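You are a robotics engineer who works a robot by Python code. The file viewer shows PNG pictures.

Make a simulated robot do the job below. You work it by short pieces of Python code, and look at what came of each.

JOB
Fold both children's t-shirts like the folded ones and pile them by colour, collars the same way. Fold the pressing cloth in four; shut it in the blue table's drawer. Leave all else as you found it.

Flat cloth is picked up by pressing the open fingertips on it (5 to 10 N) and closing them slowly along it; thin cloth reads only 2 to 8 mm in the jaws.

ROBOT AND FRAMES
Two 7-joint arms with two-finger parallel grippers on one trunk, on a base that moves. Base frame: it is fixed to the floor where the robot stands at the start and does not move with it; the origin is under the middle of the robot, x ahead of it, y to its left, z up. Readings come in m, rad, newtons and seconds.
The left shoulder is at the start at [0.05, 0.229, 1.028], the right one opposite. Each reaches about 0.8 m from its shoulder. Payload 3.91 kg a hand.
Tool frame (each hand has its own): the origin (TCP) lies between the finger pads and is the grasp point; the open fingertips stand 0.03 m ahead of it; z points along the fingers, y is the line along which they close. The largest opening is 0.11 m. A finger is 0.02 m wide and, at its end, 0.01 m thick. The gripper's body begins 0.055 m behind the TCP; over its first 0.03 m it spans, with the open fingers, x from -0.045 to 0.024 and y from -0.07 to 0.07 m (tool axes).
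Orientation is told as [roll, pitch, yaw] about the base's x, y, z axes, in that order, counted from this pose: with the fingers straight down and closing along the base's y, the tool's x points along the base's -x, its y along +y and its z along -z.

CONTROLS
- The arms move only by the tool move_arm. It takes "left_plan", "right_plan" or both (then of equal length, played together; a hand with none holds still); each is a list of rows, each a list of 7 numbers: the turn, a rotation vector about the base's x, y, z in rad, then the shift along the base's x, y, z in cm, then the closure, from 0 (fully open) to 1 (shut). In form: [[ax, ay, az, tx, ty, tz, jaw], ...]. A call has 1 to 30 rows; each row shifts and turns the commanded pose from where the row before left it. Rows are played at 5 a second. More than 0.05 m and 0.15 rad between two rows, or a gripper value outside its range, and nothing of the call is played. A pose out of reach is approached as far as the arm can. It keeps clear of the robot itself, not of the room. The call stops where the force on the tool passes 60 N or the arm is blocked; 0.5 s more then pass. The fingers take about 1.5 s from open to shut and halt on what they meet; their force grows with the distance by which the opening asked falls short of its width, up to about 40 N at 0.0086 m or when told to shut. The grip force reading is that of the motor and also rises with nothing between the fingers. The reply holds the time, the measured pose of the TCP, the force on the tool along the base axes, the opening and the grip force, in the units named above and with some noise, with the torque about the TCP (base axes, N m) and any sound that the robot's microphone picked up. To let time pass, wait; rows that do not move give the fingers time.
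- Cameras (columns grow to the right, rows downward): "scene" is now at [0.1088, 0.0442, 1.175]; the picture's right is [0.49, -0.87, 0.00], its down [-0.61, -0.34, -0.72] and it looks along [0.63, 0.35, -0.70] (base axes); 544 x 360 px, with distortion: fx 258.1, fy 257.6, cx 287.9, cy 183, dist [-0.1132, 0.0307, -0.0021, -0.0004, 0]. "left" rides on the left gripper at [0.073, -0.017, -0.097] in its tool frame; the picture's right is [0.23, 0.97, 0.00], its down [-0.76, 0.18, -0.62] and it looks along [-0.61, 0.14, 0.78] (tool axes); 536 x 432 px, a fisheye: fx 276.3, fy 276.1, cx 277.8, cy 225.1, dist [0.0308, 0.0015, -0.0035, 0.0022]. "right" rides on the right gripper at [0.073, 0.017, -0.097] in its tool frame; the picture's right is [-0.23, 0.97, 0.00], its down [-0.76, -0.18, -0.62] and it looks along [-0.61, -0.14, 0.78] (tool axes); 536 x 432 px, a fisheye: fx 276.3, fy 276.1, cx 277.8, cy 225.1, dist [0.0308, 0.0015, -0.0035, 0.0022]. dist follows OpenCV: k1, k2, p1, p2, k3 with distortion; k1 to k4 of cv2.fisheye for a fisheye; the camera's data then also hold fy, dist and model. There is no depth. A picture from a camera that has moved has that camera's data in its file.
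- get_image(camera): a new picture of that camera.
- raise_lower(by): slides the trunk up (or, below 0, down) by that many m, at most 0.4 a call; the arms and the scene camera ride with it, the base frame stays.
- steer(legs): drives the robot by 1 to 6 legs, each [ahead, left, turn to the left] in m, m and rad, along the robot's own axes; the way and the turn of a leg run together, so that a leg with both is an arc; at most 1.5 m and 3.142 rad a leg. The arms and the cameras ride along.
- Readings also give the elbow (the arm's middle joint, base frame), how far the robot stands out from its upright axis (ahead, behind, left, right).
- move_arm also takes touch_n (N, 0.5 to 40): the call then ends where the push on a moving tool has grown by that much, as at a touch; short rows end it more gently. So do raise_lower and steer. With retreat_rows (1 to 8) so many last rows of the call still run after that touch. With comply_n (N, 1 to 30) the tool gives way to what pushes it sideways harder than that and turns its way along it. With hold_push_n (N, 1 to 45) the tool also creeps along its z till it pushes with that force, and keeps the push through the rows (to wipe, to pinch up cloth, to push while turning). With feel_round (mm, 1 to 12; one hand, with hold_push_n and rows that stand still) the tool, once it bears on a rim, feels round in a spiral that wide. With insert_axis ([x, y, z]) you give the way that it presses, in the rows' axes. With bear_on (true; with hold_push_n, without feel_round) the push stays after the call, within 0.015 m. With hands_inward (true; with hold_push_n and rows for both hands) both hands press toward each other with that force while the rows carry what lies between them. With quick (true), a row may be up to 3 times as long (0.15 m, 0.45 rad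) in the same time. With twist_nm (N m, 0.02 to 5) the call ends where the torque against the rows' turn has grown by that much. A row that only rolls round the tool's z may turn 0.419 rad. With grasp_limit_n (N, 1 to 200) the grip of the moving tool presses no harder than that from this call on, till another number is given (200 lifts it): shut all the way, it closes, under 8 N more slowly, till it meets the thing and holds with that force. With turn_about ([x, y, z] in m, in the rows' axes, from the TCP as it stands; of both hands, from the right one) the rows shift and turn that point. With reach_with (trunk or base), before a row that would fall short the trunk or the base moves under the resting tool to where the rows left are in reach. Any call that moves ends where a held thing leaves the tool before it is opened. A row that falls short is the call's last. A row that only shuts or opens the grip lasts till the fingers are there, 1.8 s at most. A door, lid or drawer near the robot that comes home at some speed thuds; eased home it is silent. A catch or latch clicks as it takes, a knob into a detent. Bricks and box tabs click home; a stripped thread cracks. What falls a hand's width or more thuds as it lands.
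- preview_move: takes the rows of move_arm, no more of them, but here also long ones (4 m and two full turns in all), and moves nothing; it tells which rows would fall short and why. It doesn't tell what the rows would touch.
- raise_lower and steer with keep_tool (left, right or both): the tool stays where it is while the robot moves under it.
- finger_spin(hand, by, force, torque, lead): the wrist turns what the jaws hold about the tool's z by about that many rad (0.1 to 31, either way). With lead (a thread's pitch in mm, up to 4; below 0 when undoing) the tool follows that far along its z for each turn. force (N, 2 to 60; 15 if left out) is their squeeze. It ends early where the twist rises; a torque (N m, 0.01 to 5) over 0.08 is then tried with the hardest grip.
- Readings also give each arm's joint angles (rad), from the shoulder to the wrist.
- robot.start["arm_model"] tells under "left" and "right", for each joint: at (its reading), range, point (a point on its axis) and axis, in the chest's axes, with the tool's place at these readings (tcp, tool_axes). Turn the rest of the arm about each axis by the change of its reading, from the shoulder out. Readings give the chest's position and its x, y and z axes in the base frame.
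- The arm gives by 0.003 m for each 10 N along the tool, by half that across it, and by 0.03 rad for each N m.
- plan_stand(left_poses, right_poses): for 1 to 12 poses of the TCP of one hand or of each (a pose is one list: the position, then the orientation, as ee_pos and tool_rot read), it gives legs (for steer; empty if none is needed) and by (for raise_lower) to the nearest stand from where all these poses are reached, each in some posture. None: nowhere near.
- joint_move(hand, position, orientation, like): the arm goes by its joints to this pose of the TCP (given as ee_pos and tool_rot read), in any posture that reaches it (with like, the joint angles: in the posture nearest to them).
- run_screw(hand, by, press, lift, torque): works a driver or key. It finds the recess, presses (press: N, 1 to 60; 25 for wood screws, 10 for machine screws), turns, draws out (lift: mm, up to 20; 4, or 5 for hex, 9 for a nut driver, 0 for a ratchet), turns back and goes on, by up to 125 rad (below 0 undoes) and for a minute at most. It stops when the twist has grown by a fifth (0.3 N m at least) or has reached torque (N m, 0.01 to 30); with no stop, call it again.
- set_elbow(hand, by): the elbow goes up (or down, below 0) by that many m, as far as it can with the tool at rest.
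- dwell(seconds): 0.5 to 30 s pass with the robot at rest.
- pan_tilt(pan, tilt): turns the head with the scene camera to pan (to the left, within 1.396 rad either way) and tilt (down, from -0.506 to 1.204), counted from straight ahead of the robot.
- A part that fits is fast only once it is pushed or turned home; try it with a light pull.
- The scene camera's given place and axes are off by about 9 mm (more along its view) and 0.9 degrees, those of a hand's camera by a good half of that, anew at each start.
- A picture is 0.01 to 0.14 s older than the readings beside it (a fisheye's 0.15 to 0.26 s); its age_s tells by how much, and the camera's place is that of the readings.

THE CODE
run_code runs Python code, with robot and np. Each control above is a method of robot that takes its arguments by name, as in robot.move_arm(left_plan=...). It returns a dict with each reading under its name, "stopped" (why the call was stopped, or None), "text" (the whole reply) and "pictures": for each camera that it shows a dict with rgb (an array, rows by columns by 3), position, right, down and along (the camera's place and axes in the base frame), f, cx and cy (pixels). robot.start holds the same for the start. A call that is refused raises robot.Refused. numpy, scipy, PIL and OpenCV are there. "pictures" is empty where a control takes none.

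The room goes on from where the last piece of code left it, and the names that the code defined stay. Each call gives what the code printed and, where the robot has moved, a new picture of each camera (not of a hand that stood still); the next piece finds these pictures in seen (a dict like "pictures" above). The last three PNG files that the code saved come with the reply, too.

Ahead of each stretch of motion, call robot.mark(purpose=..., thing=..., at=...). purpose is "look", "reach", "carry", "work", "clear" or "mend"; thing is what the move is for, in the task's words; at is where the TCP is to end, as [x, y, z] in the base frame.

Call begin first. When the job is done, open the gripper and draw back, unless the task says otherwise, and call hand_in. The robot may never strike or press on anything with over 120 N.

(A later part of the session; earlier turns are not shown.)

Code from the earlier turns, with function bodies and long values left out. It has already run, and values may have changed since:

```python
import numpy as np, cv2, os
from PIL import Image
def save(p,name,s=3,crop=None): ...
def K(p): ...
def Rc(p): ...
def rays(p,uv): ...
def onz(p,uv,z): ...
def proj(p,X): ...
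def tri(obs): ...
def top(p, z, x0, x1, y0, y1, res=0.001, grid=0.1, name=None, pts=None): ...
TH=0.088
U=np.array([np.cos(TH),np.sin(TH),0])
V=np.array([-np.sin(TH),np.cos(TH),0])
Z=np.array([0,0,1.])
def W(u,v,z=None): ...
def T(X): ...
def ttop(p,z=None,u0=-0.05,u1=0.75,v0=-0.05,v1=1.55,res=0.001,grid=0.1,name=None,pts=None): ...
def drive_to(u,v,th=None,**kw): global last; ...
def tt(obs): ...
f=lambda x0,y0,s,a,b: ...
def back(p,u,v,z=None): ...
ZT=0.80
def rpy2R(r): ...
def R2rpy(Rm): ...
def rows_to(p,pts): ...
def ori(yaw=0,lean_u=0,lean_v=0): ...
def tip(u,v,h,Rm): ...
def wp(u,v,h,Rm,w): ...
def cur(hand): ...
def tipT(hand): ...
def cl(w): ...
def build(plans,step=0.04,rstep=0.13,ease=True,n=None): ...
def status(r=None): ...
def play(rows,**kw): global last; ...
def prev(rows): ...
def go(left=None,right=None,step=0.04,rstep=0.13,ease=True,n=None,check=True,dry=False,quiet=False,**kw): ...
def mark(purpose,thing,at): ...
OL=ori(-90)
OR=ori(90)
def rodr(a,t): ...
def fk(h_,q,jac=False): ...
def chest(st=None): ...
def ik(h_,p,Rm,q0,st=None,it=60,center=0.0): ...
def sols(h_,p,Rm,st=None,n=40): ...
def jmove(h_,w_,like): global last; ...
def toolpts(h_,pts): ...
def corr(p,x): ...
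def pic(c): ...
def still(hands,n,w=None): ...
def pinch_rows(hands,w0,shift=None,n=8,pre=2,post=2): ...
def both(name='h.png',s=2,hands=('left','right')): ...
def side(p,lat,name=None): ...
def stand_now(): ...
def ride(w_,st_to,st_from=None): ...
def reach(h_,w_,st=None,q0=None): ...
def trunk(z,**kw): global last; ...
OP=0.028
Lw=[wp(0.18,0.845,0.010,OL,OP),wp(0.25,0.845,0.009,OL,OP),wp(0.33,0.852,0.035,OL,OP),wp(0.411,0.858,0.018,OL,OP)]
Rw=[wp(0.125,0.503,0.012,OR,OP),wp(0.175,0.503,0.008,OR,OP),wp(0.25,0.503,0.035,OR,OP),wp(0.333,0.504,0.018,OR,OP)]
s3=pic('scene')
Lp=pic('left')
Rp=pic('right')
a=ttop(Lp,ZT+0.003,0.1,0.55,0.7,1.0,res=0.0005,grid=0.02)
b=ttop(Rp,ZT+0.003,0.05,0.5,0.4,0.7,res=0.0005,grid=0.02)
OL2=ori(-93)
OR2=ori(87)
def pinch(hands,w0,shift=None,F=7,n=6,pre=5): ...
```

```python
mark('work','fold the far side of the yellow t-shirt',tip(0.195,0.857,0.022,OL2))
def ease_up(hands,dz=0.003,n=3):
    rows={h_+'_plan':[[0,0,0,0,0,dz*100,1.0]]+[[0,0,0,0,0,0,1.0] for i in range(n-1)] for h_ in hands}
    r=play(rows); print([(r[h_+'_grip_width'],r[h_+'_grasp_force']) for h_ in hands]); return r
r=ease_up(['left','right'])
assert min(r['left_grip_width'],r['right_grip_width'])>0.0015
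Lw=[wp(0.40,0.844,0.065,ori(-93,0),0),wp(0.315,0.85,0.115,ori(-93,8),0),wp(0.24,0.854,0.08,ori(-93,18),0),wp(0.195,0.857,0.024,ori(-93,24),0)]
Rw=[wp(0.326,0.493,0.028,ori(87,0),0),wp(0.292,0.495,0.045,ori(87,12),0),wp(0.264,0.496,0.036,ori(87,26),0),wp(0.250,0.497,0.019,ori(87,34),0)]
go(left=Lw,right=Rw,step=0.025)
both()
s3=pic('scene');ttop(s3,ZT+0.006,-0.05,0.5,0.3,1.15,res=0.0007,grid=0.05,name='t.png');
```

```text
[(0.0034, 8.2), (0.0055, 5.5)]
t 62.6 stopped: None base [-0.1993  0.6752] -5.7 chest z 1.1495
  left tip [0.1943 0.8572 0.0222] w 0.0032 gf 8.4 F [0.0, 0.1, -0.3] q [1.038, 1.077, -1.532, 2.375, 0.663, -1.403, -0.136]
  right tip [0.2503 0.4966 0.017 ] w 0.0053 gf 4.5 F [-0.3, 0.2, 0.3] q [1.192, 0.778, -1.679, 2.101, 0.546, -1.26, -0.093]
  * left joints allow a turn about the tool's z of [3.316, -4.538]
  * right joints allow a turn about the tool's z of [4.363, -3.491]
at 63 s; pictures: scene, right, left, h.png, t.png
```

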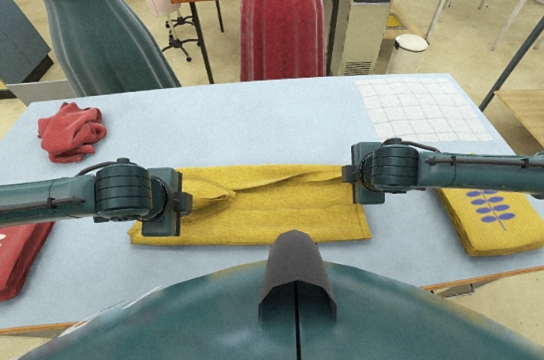

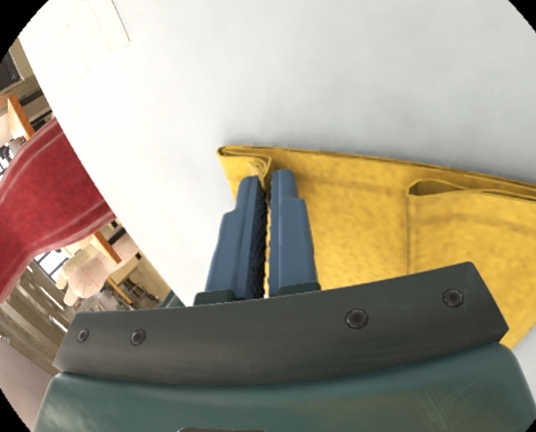

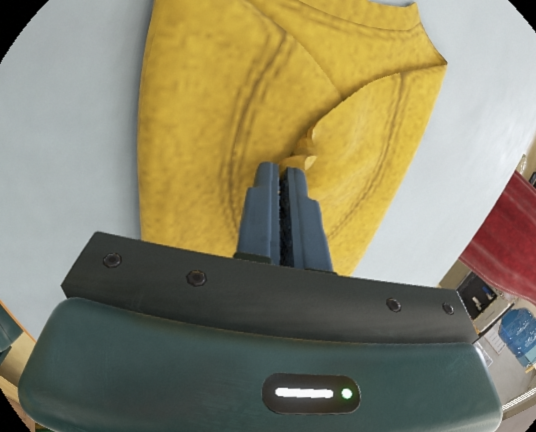

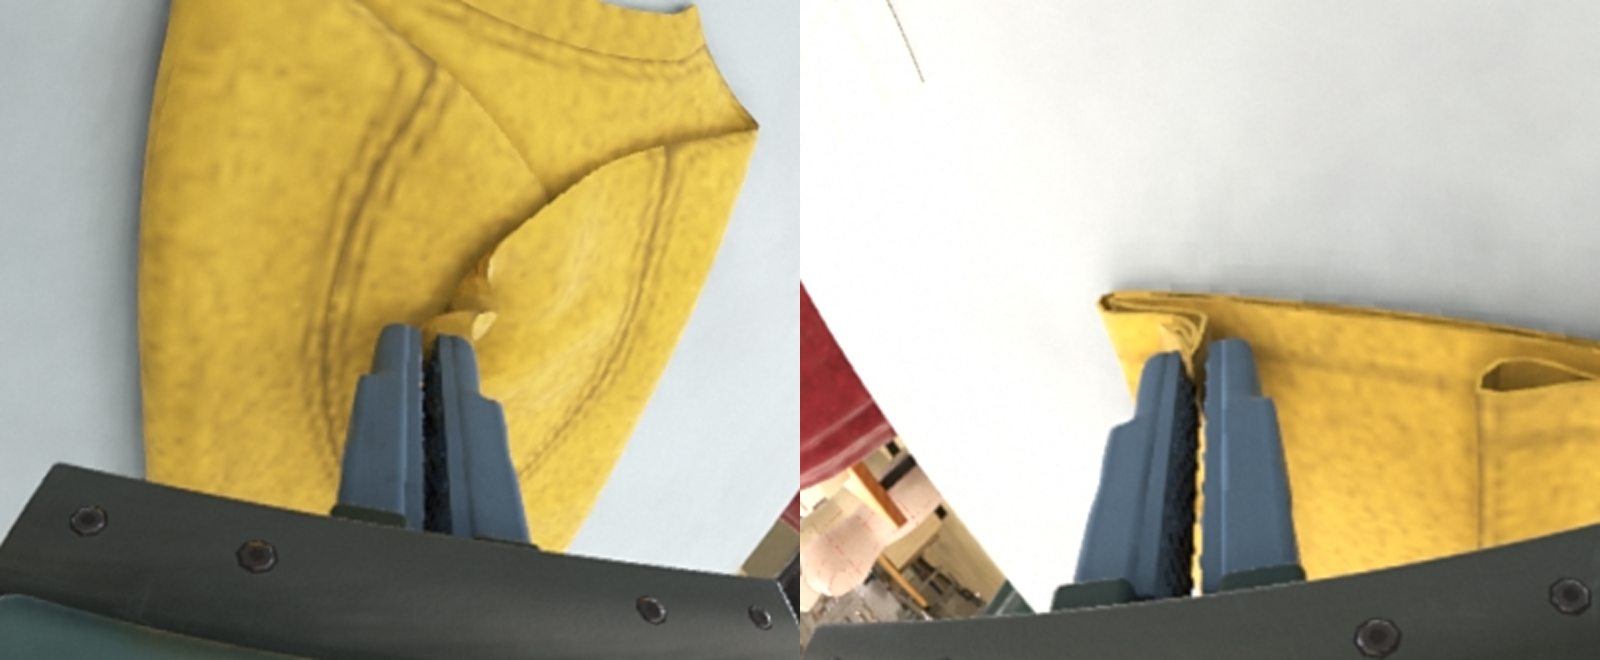

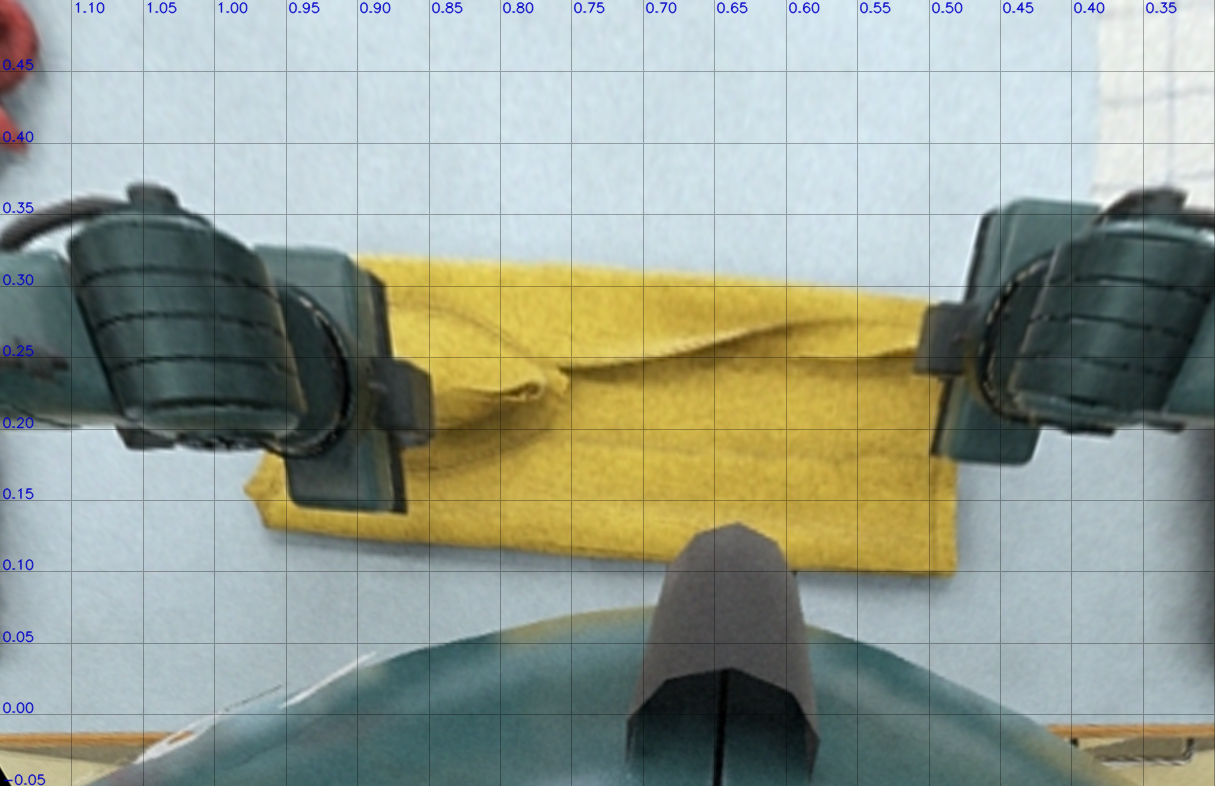

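```python
mark('clear','yellow t-shirt',tip(0.13,0.86,0.07,OL2))
Lw=[wp(0.20,0.857,0.027,ori(-93,8),0.05),wp(0.195,0.857,0.019,ori(-93,0),0.05),wp(0.15,0.86,0.019,ori(-93,0),0.04),wp(0.125,0.862,0.022,ori(-93,0),0.03),wp(0.13,0.862,0.07,ori(-93,0),0.03)]
Rw=[wp(0.252,0.497,0.021,ori(87,12),0.045),wp(0.25,0.497,0.0125,ori(87,0),0.045),wp(0.222,0.499,0.0125,ori(87,0),0.034),wp(0.203,0.50,0.015,ori(87,0),0.024),wp(0.20,0.50,0.07,ori(87,0),0.03)]
go(left=Lw,right=Rw,step=0.02)
both()
s3=pic('scene');ttop(s3,ZT+0.006,-0.05,0.5,0.3,1.15,res=0.0007,grid=0.05,name='t.png');
```

```text
t 66.0 stopped: None base [-0.1993  0.6752] -5.7 chest z 1.1504
  left tip [0.1295 0.8626 0.07  ] w 0.0301 gf 0.1 F [-0.3, -0.1, -0.1] q [1.185, 1.098, -1.403, 2.381, 1.319, -1.578, -0.258]
  right tip [0.1997 0.4998 0.0707] w 0.0298 gf 0.2 F [0.0, -0.2, 0.1] q [1.377, 0.702, -1.534, 1.934, 1.401, -1.539, -0.389]
  * left joints allow a turn about the tool's z of [2.793, -3.316]
  * right joints allow a turn about the tool's z of [3.491, -2.618]
at 66 s; pictures: scene, right, left, h.png, t.png
```

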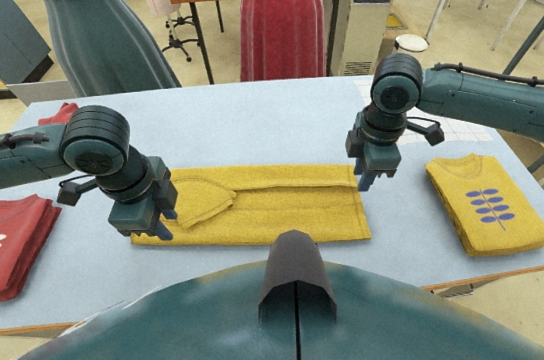

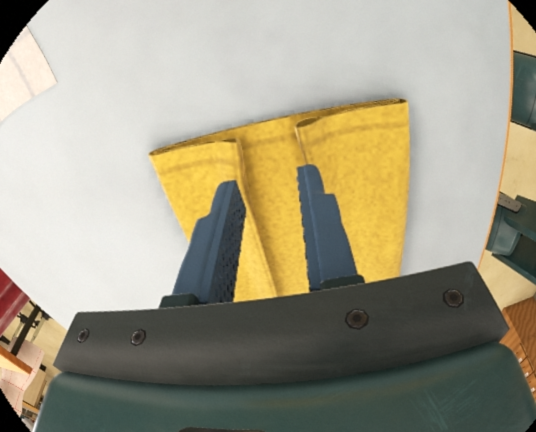

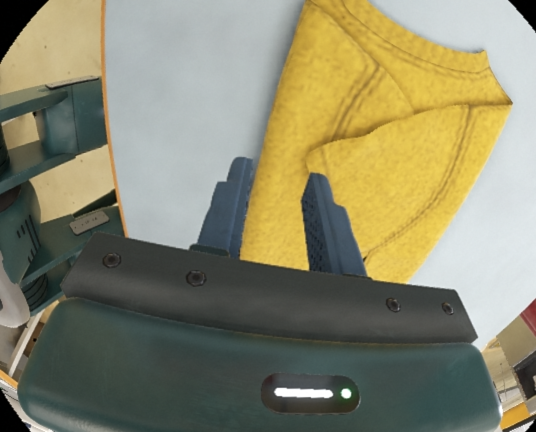

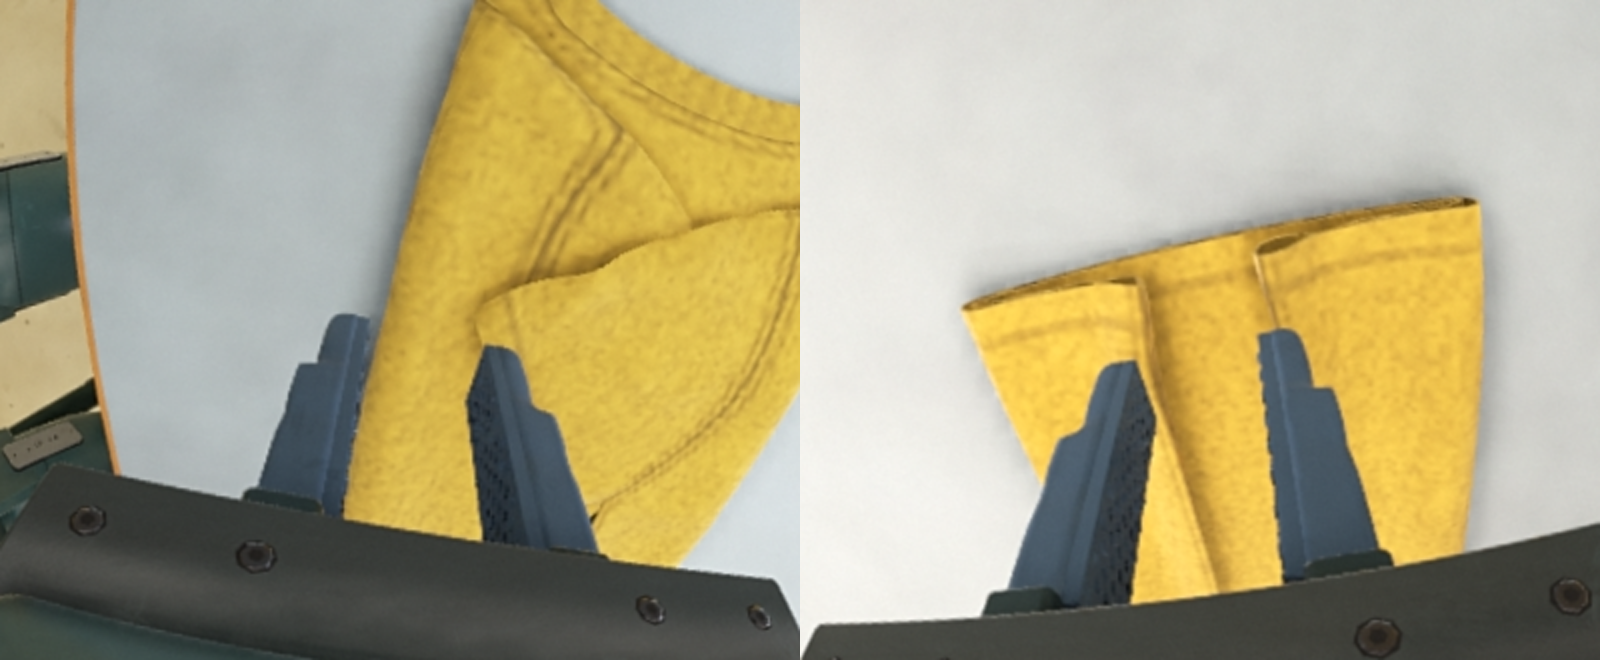

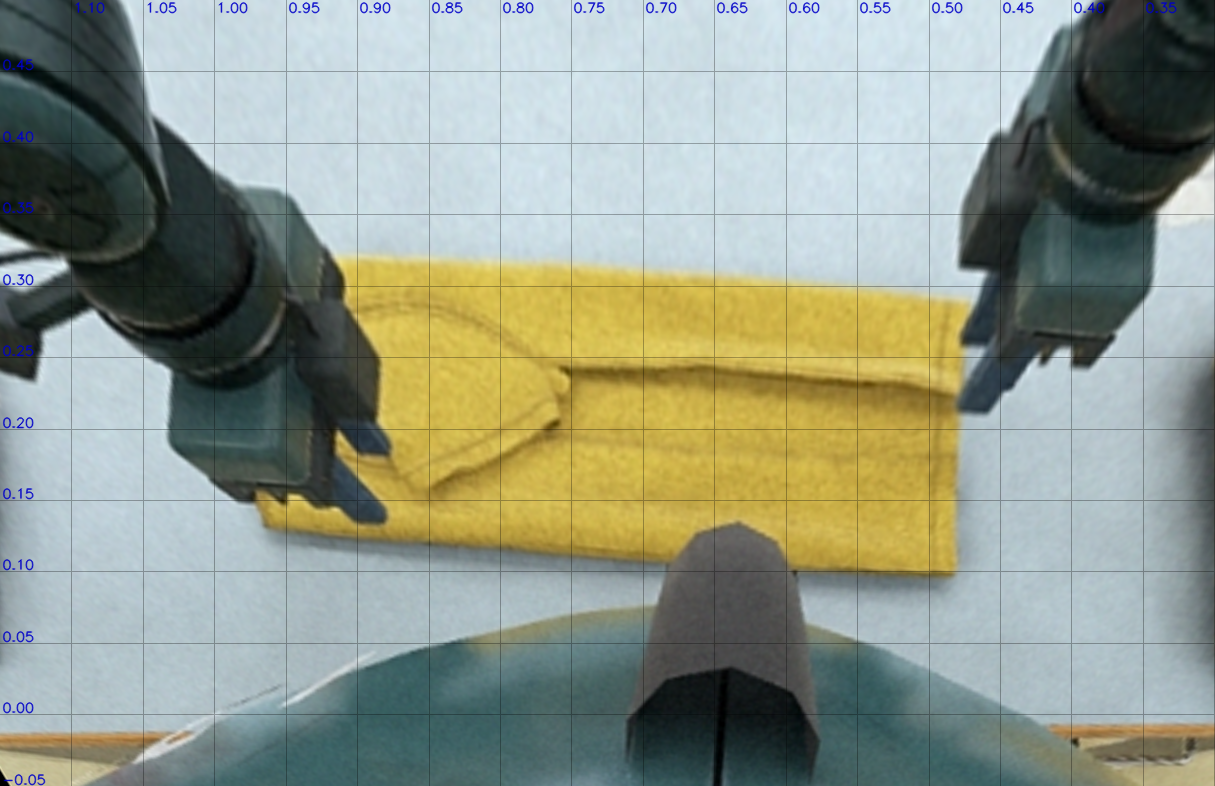

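```python
Lp=pic('left');Rp=pic('right')
a=ttop(Lp,ZT+0.007,0.07,0.37,0.75,1.05,res=0.0004,grid=0.02);b=ttop(Rp,ZT+0.005,0.07,0.37,0.4,0.7,res=0.0004,grid=0.02)
Image.fromarray(np.hstack([a[:740],b[:740]])).save('t.png')
def wristd(h_,w_,st):
    c,Rc_=chest(st); sh=c+Rc_@np.array([0.05,0.229 if h_=='left' else -0.229,0]); return np.linalg.norm(w_[0]-w_[1][:,2]*0.19-sh)
P1=[('left',wp(0.303,0.925,0.005,ori(-184),0)),('right',wp(0.15,0.94,0.005,ori(-4),0)),('left',wp(0.272,0.51,0.02,ori(-184,0,20),0)),('right',wp(0.12,0.52,0.02,ori(-4,0,20),0)),('left',wp(0.27,0.47,0.02,ori(-184),0))]
best=[]
for v in np.arange(0.62,0.95,0.02):
    for hd in range(-45,5,5):
        st=(-0.2,v,hd,1.15); d=[wristd(h_,w_,st) for h_,w_ in P1]; best.append((round(max(d),3),round(v,2),hd,np.round(d,2)))
best.sort(key=lambda x:x[0]); [print(b) for b in best[:8]]
print([np.round(wristd(h_,w_,stand_now()),3) for h_,w_ in P1])
```

```text
(np.float64(0.594), np.float64(0.82), -45, array([0.33, 0.59, 0.59, 0.5 , 0.56]))
(np.float64(0.597), np.float64(0.8), -45, array([0.33, 0.6 , 0.58, 0.49, 0.54]))
(np.float64(0.597), np.float64(0.8), -40, array([0.34, 0.59, 0.6 , 0.47, 0.56]))
(np.float64(0.599), np.float64(0.78), -35, array([0.35, 0.59, 0.6 , 0.44, 0.57]))
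(np.float64(0.601), np.float64(0.78), -40, array([0.34, 0.6 , 0.58, 0.46, 0.55]))
(np.float64(0.602), np.float64(0.76), -30, array([0.37, 0.6 , 0.6 , 0.42, 0.57]))
(np.float64(0.605), np.float64(0.74), -25, array([0.38, 0.6 , 0.6 , 0.4 , 0.57]))
(np.float64(0.605), np.float64(0.76), -35, array([0.35, 0.61, 0.58, 0.44, 0.55]))
[np.float64(0.448), np.float64(0.606), np.float64(0.624), np.float64(0.318), np.float64(0.594)]
at 66 s; pictures: t.png
```

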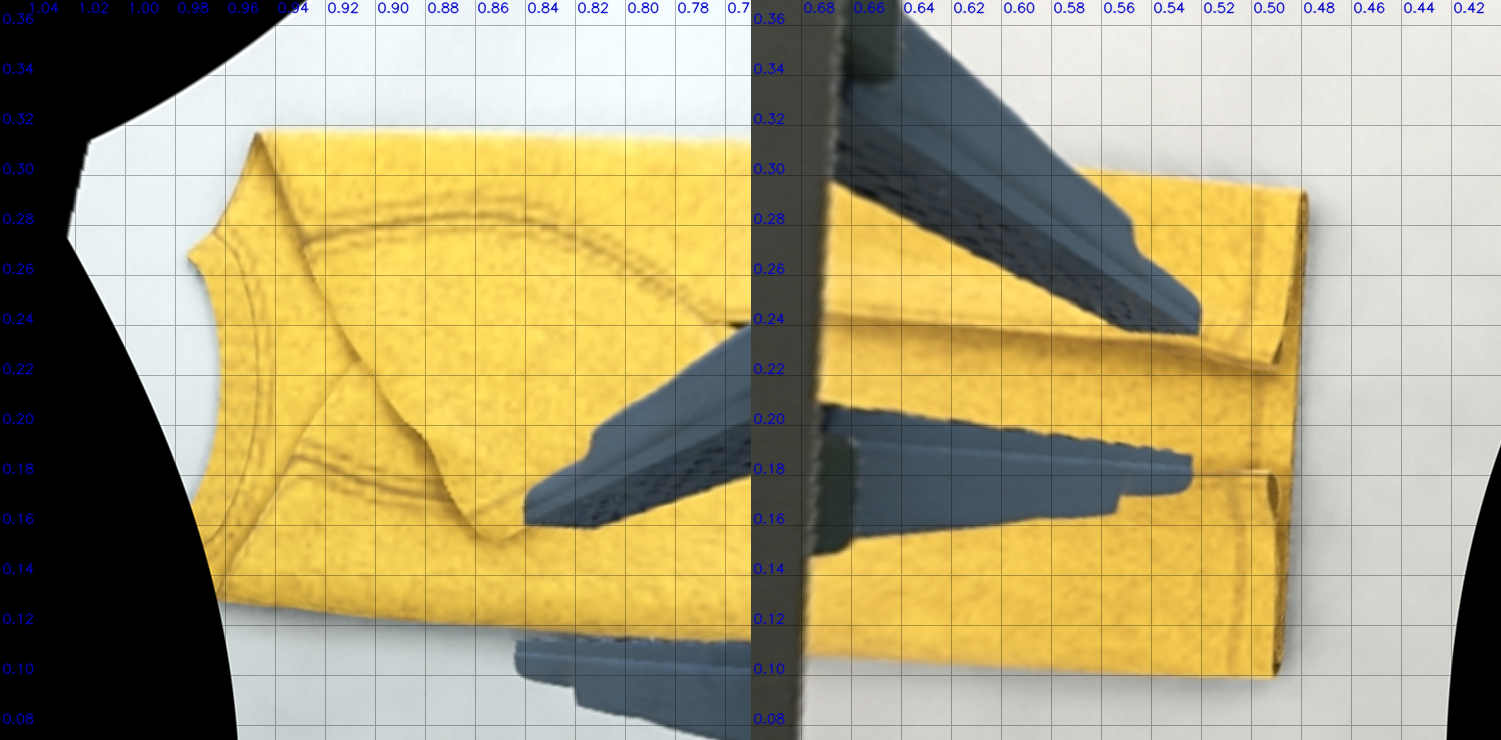

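```python
SA=(-0.22,0.84,-10,1.15);SB=(-0.22,0.59,-10,1.15)
YL=-183.3;YR=-3.3; OP=0.032
gl=(0.302,0.920);gr=(0.146,0.934)
hl=ride(wp(*gl,0.06,ori(YL),OP),SA);hr=ride(wp(*gr,0.06,ori(YR),OP),SA)
ml=(hl[0]*0.6+cur('left')[0]*0.4+Z*0.01,ori(-140),OP); mr=(hr[0]*0.4+cur('right')[0]*0.6+Z*0.01,ori(45),OP)
seqL=[ml,hl]+[ride(w_,SA) for w_ in [wp(*gl,0.01,ori(YL),OP),wp(0.297,0.83,0.125,ori(YL,0,5),0)]]+[ride(w_,SB) for w_ in [wp(0.279,0.52,0.03,ori(YL,0,35),0),wp(0.276,0.46,0.03,ori(YL,0,0),0)]]
seqR=[mr,hr]+[ride(w_,SA) for w_ in [wp(*gr,0.01,ori(YR),OP),wp(0.141,0.844,0.125,ori(YR,0,5),0)]]+[ride(w_,SB) for w_ in [wp(0.123,0.534,0.03,ori(YR,0,35),0),wp(0.12,0.47,0.03,ori(YR,0,0),0)]]
go(left=seqL,right=seqR,dry=True)
for a,b in zip(seqL,seqR): print(reach('left',a),'|',reach('right',b))
```

```text
30 every row is in reach
err 0.0000 q [ 1.39  0.83 -1.54  1.94  1.42 -1.52 -1.24] margin 0.48 | err 0.0000 q [ 1.47  0.36 -1.64  1.86  1.45 -1.5   0.62] margin 0.51
err 0.0000 q [ 1.4   0.64 -1.55  1.58  1.44 -1.49 -2.08] margin 0.52 | err 0.0001 q [ 1.39 -0.2  -1.62  1.43  1.39 -1.53  1.52] margin 0.20
err 0.0000 q [ 1.31  0.62 -1.56  1.53  1.36 -1.42 -2.09] margin 0.59 | err 0.0000 q [ 1.24 -0.2  -1.63  1.38  1.25 -1.52  1.48] margin 0.20
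err 0.0000 q [ 1.59  0.33 -1.62  1.4   1.57 -1.62 -1.96] margin 0.39 | err 0.0000 q [ 1.54  0.15 -1.56  1.8   1.55 -1.5   1.53] margin 0.51
err 0.0000 q [ 1.35 -0.34 -1.77  0.53  1.28 -1.87 -2.13] margin 0.06 | err 0.0000 q [ 1.    0.67 -1.39  2.    1.39 -1.05  1.09] margin 0.51
err 0.0000 q [ 1.36  0.   -1.58  1.08  1.39 -1.46 -1.94] margin 0.40 | err 0.0000 q [ 1.3   0.5  -1.63  2.01  1.28 -1.51  1.41] margin 0.50
at 66 s; pictures: scene
```

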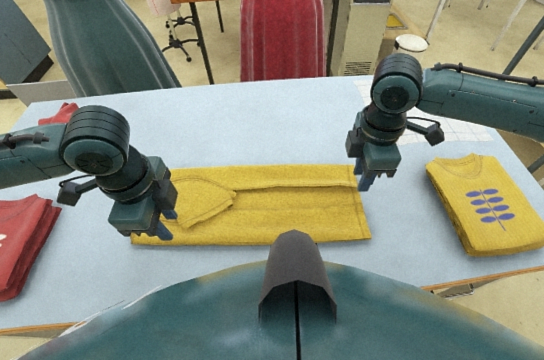

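```python
mark('reach','yellow t-shirt, shoulders',tip(*gl,0.06,ori(YL)))
go(left=[ml,hl],right=[mr,hr],quiet=True)
drive_to(SA[0],SA[1],TH+np.radians(SA[2])); status()
Lp=pic('left');Rp=pic('right')
a=ttop(Lp,ZT+0.007,0.07,0.37,0.78,1.08,res=0.0004,grid=0.02);b=ttop(Rp,ZT+0.007,0.07,0.37,0.78,1.08,res=0.0004,grid=0.02)
Image.fromarray(np.hstack([a[:740],b[:740]])).save('t.png')
```

```text
[-0.043034175989056074, 0.16042754240983717, -0.07453292519943296] None [-0.2182  0.8495  0.    ] -0.096
t 71.1 stopped: None base [-0.2182  0.8495] -10.5 chest z 1.1511
  left tip [0.3034 0.9223 0.0603] w 0.0301 gf 0.1 F [-0.2, -0.1, -0.2] q [1.34, 0.63, -1.464, 1.569, 1.391, -1.543, -2.086]
  right tip [0.1475 0.9375 0.0598] w 0.0328 gf 0.1 F [-0.1, -0.2, 0.2] q [1.29, -0.201, -1.531, 1.429, 1.288, -1.625, 1.496]
at 71 s; pictures: scene, right, left, t.png
```

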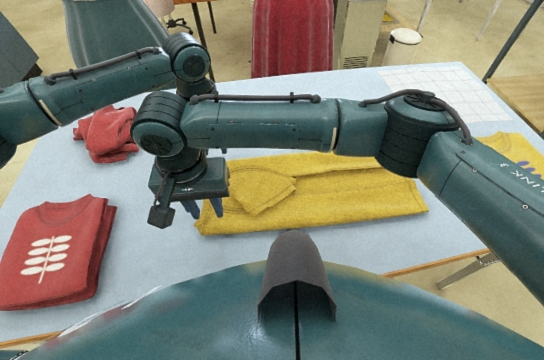

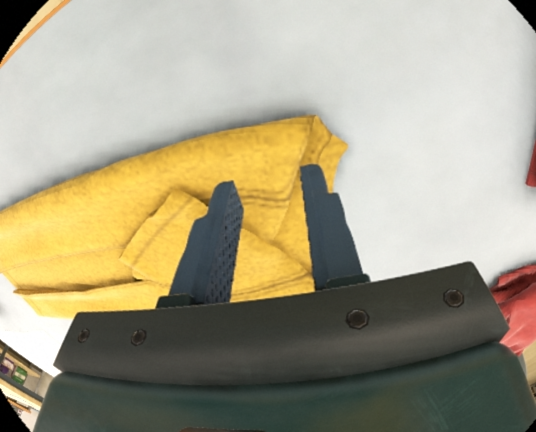

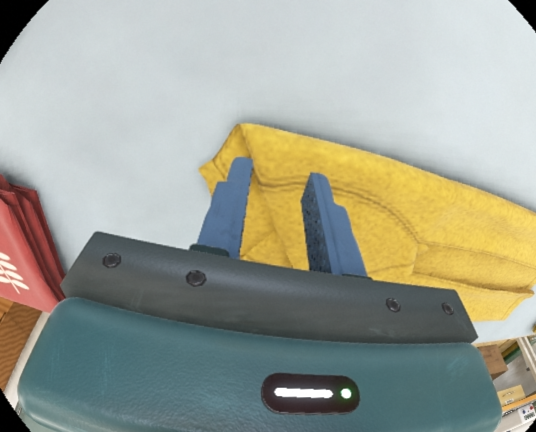

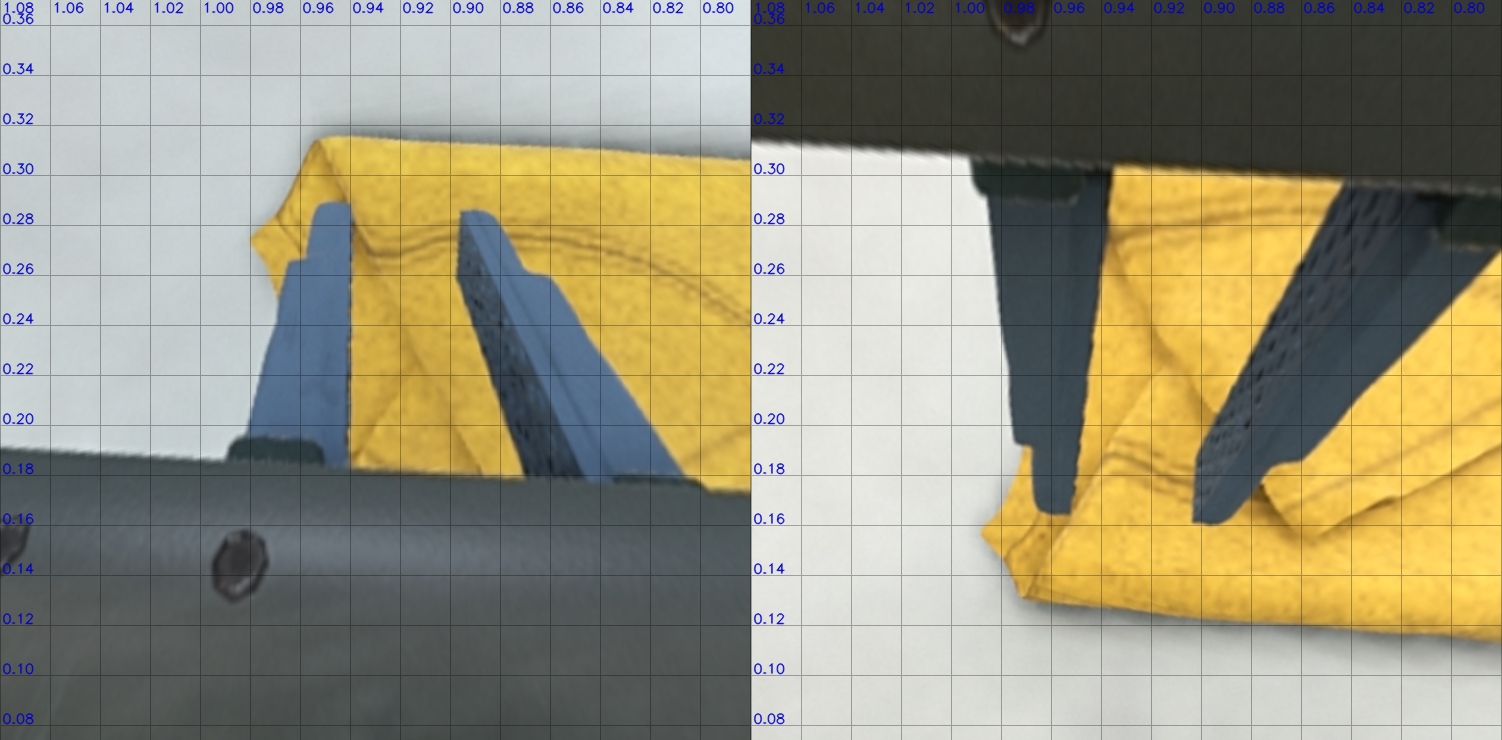

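```python
def pinch_rows(hands,w0,shift=None,n=5,pre=2,post=2,wend=0.013):
    out={}
    for h_ in hands:
        d=np.zeros(3) if not shift or h_ not in shift else np.array(shift[h_])
        rows=[[0,0,0,0,0,0,cl(w0)] for i in range(pre)]
        ws=list(np.linspace(w0,wend,n)[1:])+[0.0]; pw=w0
        for w_ in ws:
            f_=(pw-max(w_,0.006))/(w0-0.006); pw=w_
            rows.append([0,0,0,*map(float,d*100*f_),cl(w_)])
        rows+=[[0,0,0,0,0,0,1.0] for i in range(post)]
        out[h_+'_plan']=rows
    return out
def pinch(hands,w0,shift=None,F=7,n=5,pre=5):
    r=play(pinch_rows(hands,w0,shift,n=n,pre=pre,post=1),hold_push_n=F); status(); return r
gl=(0.300,0.928);gr=(0.144,0.945); ax=0.057*U+0.998*V
mark('reach','yellow t-shirt, shoulders',tip(*gl,0.0,ori(YL)))
go(left=[wp(*gl,0.013,ori(YL),OP)],right=[wp(*gr,0.013,ori(YR),OP)],quiet=True)
mark('work','pinch the shoulders of the yellow t-shirt',tip(*gl,0.0,ori(YL)))
pinch(['left','right'],OP,{'left':-0.012*ax,'right':-0.012*ax})
both()
```

```text
t 74.9 stopped: None base [-0.2163  0.8496] -10.4 chest z 1.1512
  left tip [0.3002 0.9154 0.0066] w 0.0046 gf 4.9 F [-1.1, 1.7, 8.0] q [1.248, 0.597, -1.497, 1.524, 1.307, -1.45, -2.084]
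  right tip [0.1432 0.9332 0.006 ] w 0.0046 gf 6.7 F [0.8, 1.2, 6.1] q [1.197, -0.187, -1.606, 1.401, 1.206, -1.541, 1.473]
  * left joints allow a turn about the tool's z of [0.873, -5.411]
  * right joints allow a turn about the tool's z of [1.92, -4.538]
at 75 s; pictures: scene, right, left, h.png
```

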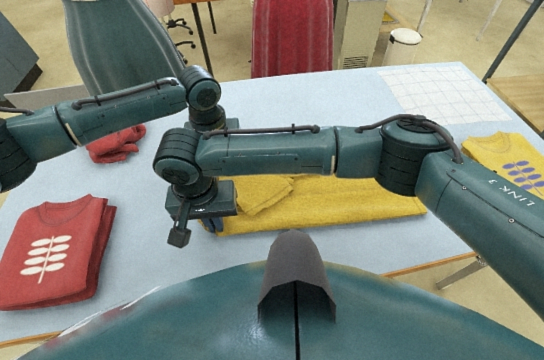

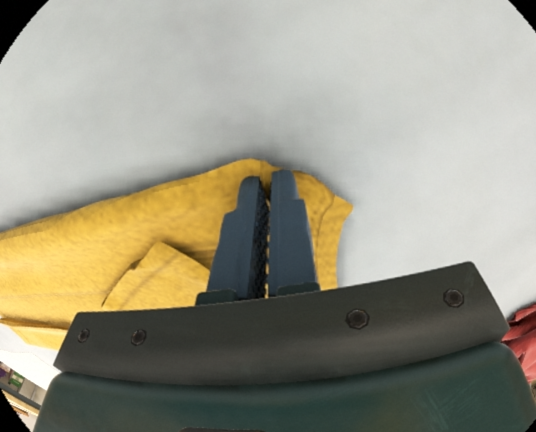

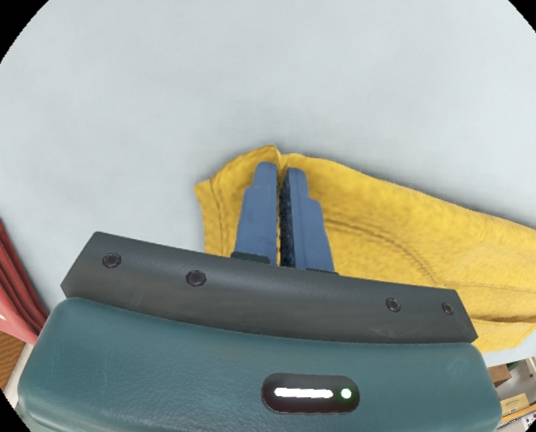

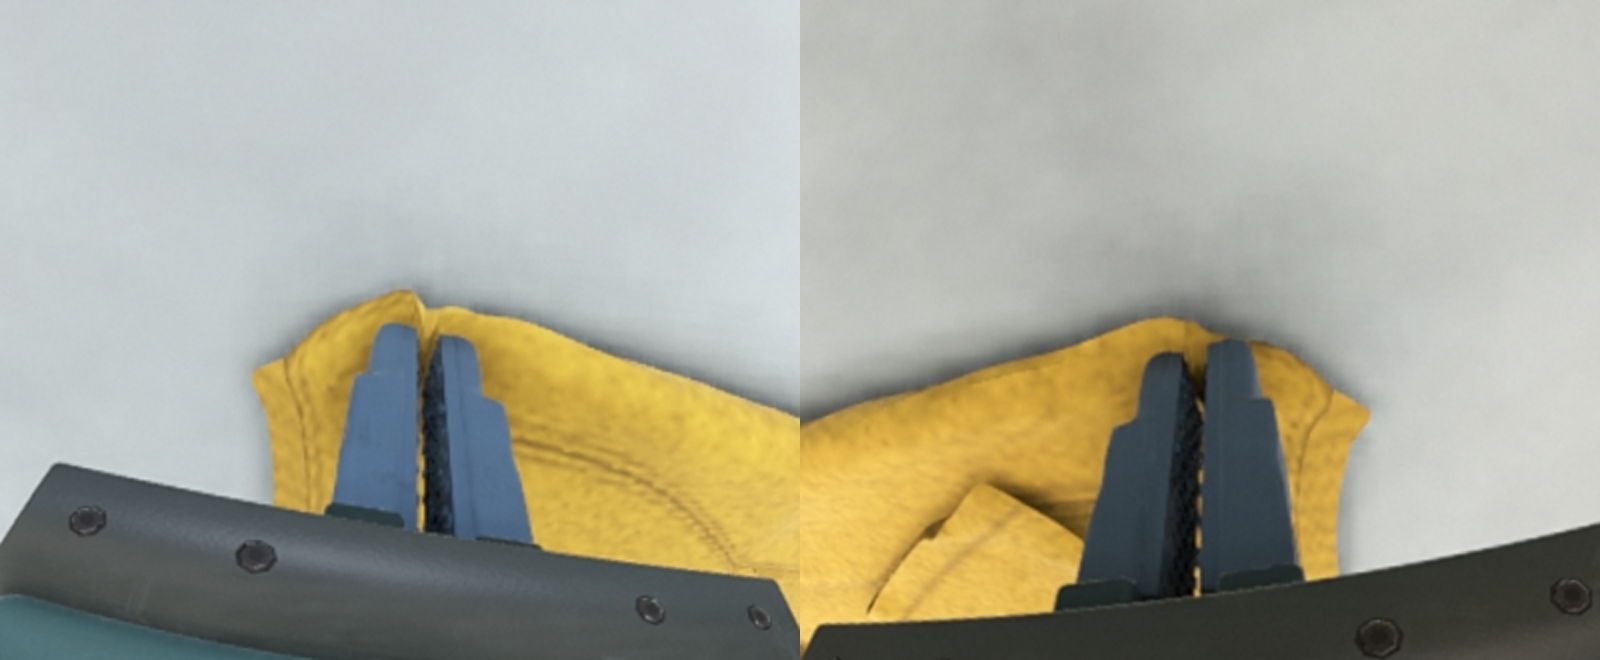

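```python
def along(g,s): return (g[0]+0.057*s,g[1]+0.998*s)
gl0=tuple(tipT('left')[:2]);gr0=tuple(tipT('right')[:2])
mark('work','fold the yellow t-shirt in half',tip(*along(gl0,-0.39),0.03,ori(YL,0,30)))
Lw=[wp(*along(gl0,-0.002),0.014,ori(YL),0),wp(*along(gl0,-0.022),0.065,ori(YL,0,0),0),wp(*along(gl0,-0.075),0.13,ori(YL,0,6),0)]
Rw=[wp(*along(gr0,-0.002),0.014,ori(YR),0),wp(*along(gr0,-0.022),0.065,ori(YR,0,0),0),wp(*along(gr0,-0.075),0.13,ori(YR,0,6),0)]
go(left=Lw,right=Rw,step=0.02)
both(); save(pic('scene'),'s.png',4,(120,40,480,280))
```

```text
t 77.3 stopped: None base [-0.2163  0.8496] -10.4 chest z 1.1517
  left tip [0.2952 0.8402 0.1273] w 0.0022 gf 39.8 F [-0.2, 0.1, -0.3] q [1.463, 0.34, -1.429, 1.419, 1.421, -1.761, -1.958]
  right tip [0.1393 0.8568 0.1269] w 0.0042 gf 5.3 F [0.1, -0.1, 0.0] q [1.339, 0.106, -1.37, 1.792, 1.386, -1.691, 1.522]
  * left joints allow a turn about the tool's z of [1.047, -5.061]
  * right joints allow a turn about the tool's z of [1.571, -4.538]
at 77 s; pictures: scene, right, left, h.png, s.png
```

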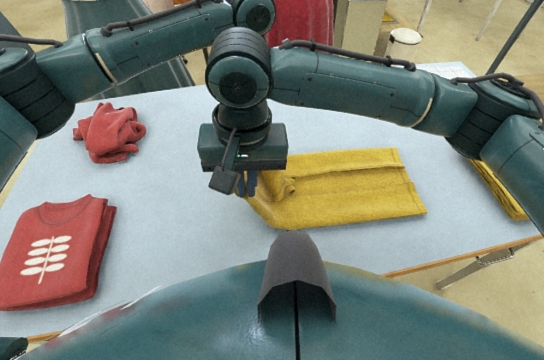

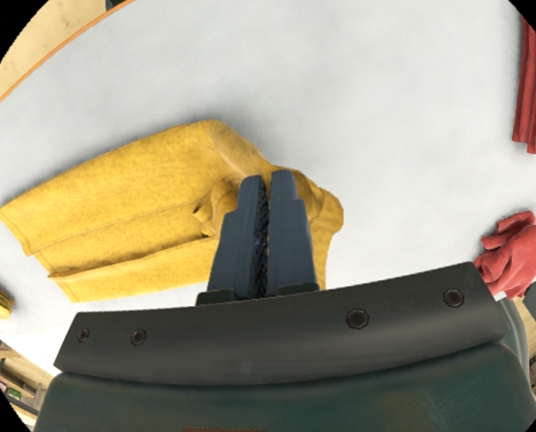

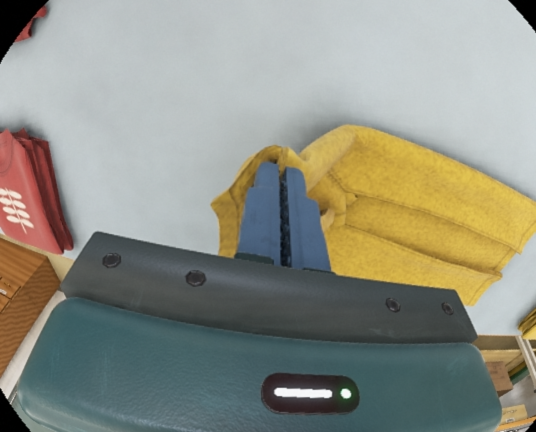

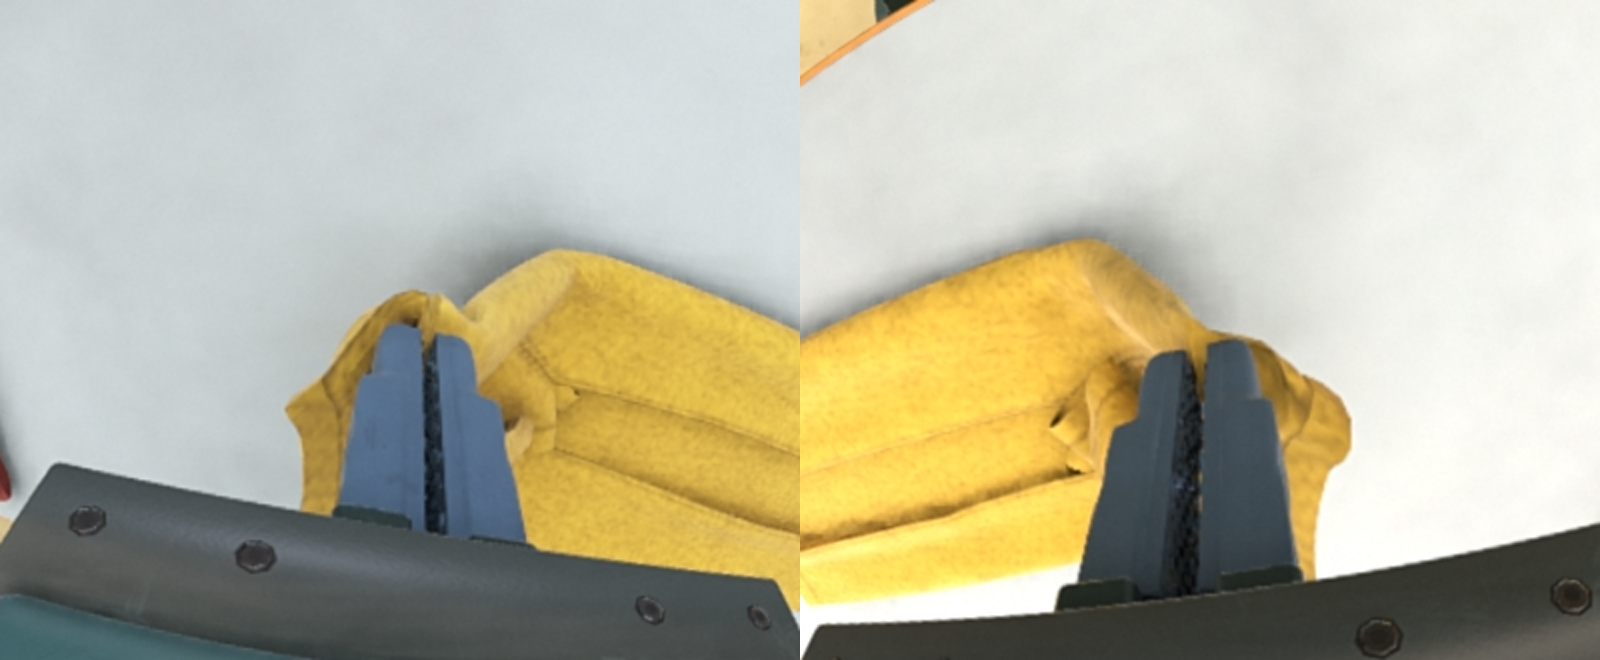

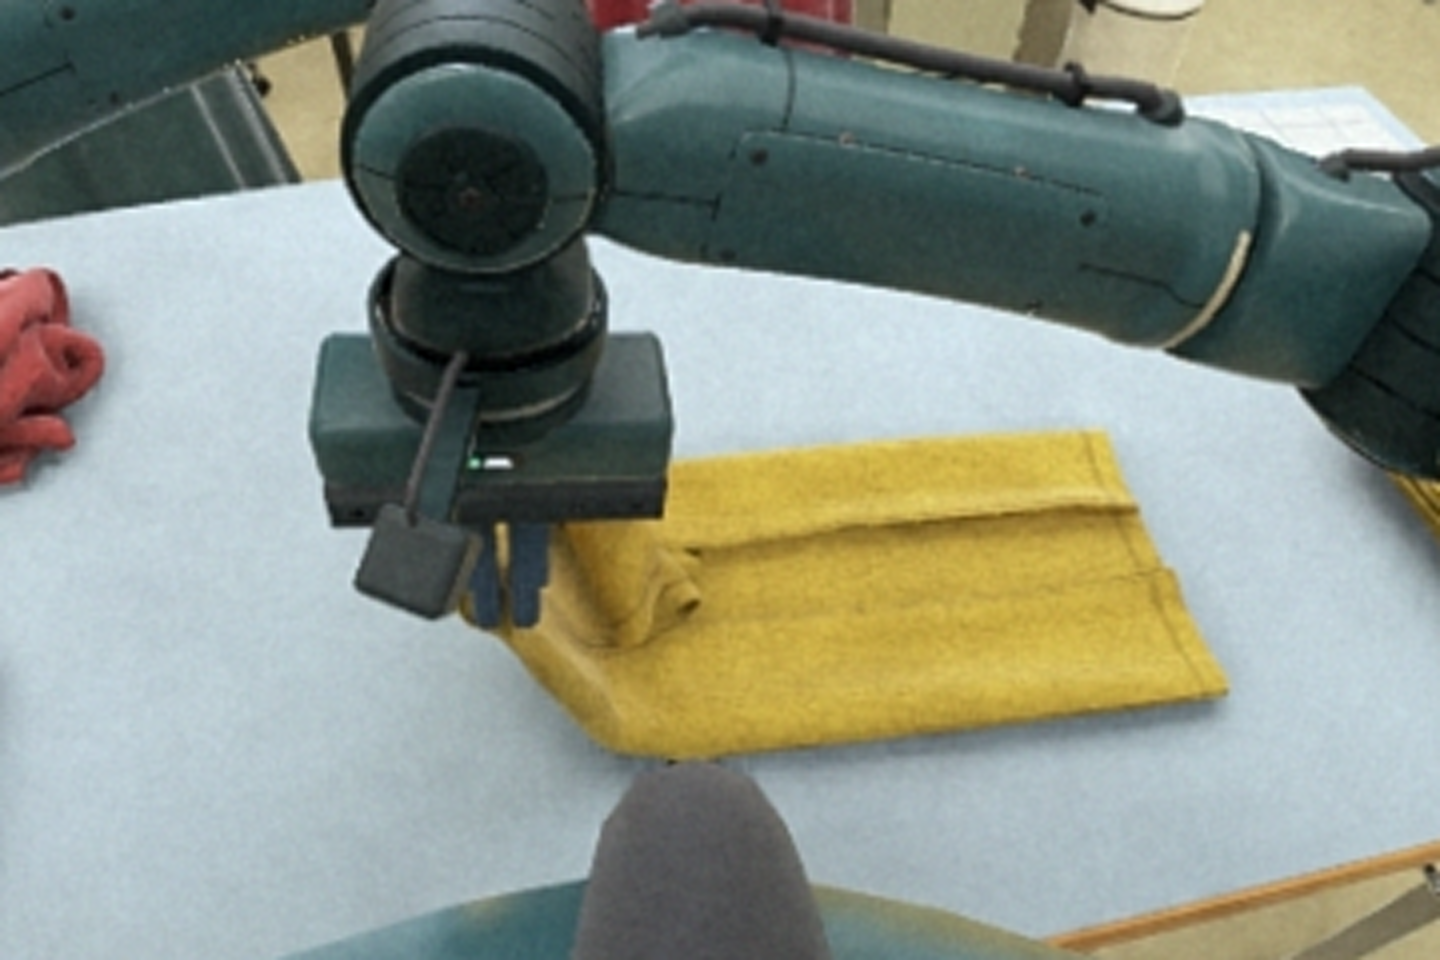

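```python
go(left=[wp(*along(gl0,-0.088),0.152,ori(YL,0,10),0)],right=[wp(*along(gr0,-0.088),0.152,ori(YR,0,10),0)],quiet=True,step=0.02)
st=stand_now(); d=-0.215
drive_to(st[0]+0.057*d,st[1]+d,TH+np.radians(st[2])); status()
both(); s3=pic('scene'); save(s3,'s.png',4,(120,40,480,280))
Lp=pic('left');Rp=pic('right')
a=ttop(Lp,ZT+0.005,0.05,0.35,0.42,0.8,res=0.0005,grid=0.02);b=ttop(Rp,ZT+0.005,0.05,0.35,0.42,0.8,res=0.0005,grid=0.02)
Image.fromarray(np.hstack([a[:590],b[:590]])).save('t.png')
```

```text
[0.02664806098000964, -0.21369386016216202, 0.0] None [-0.2245  0.6399  0.    ] -0.084
t 81.6 stopped: None base [-0.2245  0.6399] -9.9 chest z 1.1483
  left tip [0.2841 0.6199 0.1518] w 0.0022 gf 40.2 F [-0.2, 0.0, -0.2] q [1.564, 0.262, -1.494, 1.34, 1.492, -1.805, -1.95]
  right tip [0.1268 0.6375 0.1514] w 0.0042 gf 5.4 F [0.6, -0.2, 0.0] q [1.347, 0.175, -1.288, 1.85, 1.445, -1.686, 1.503]
at 82 s; pictures: scene, right, left, h.png, s.png, t.png
```

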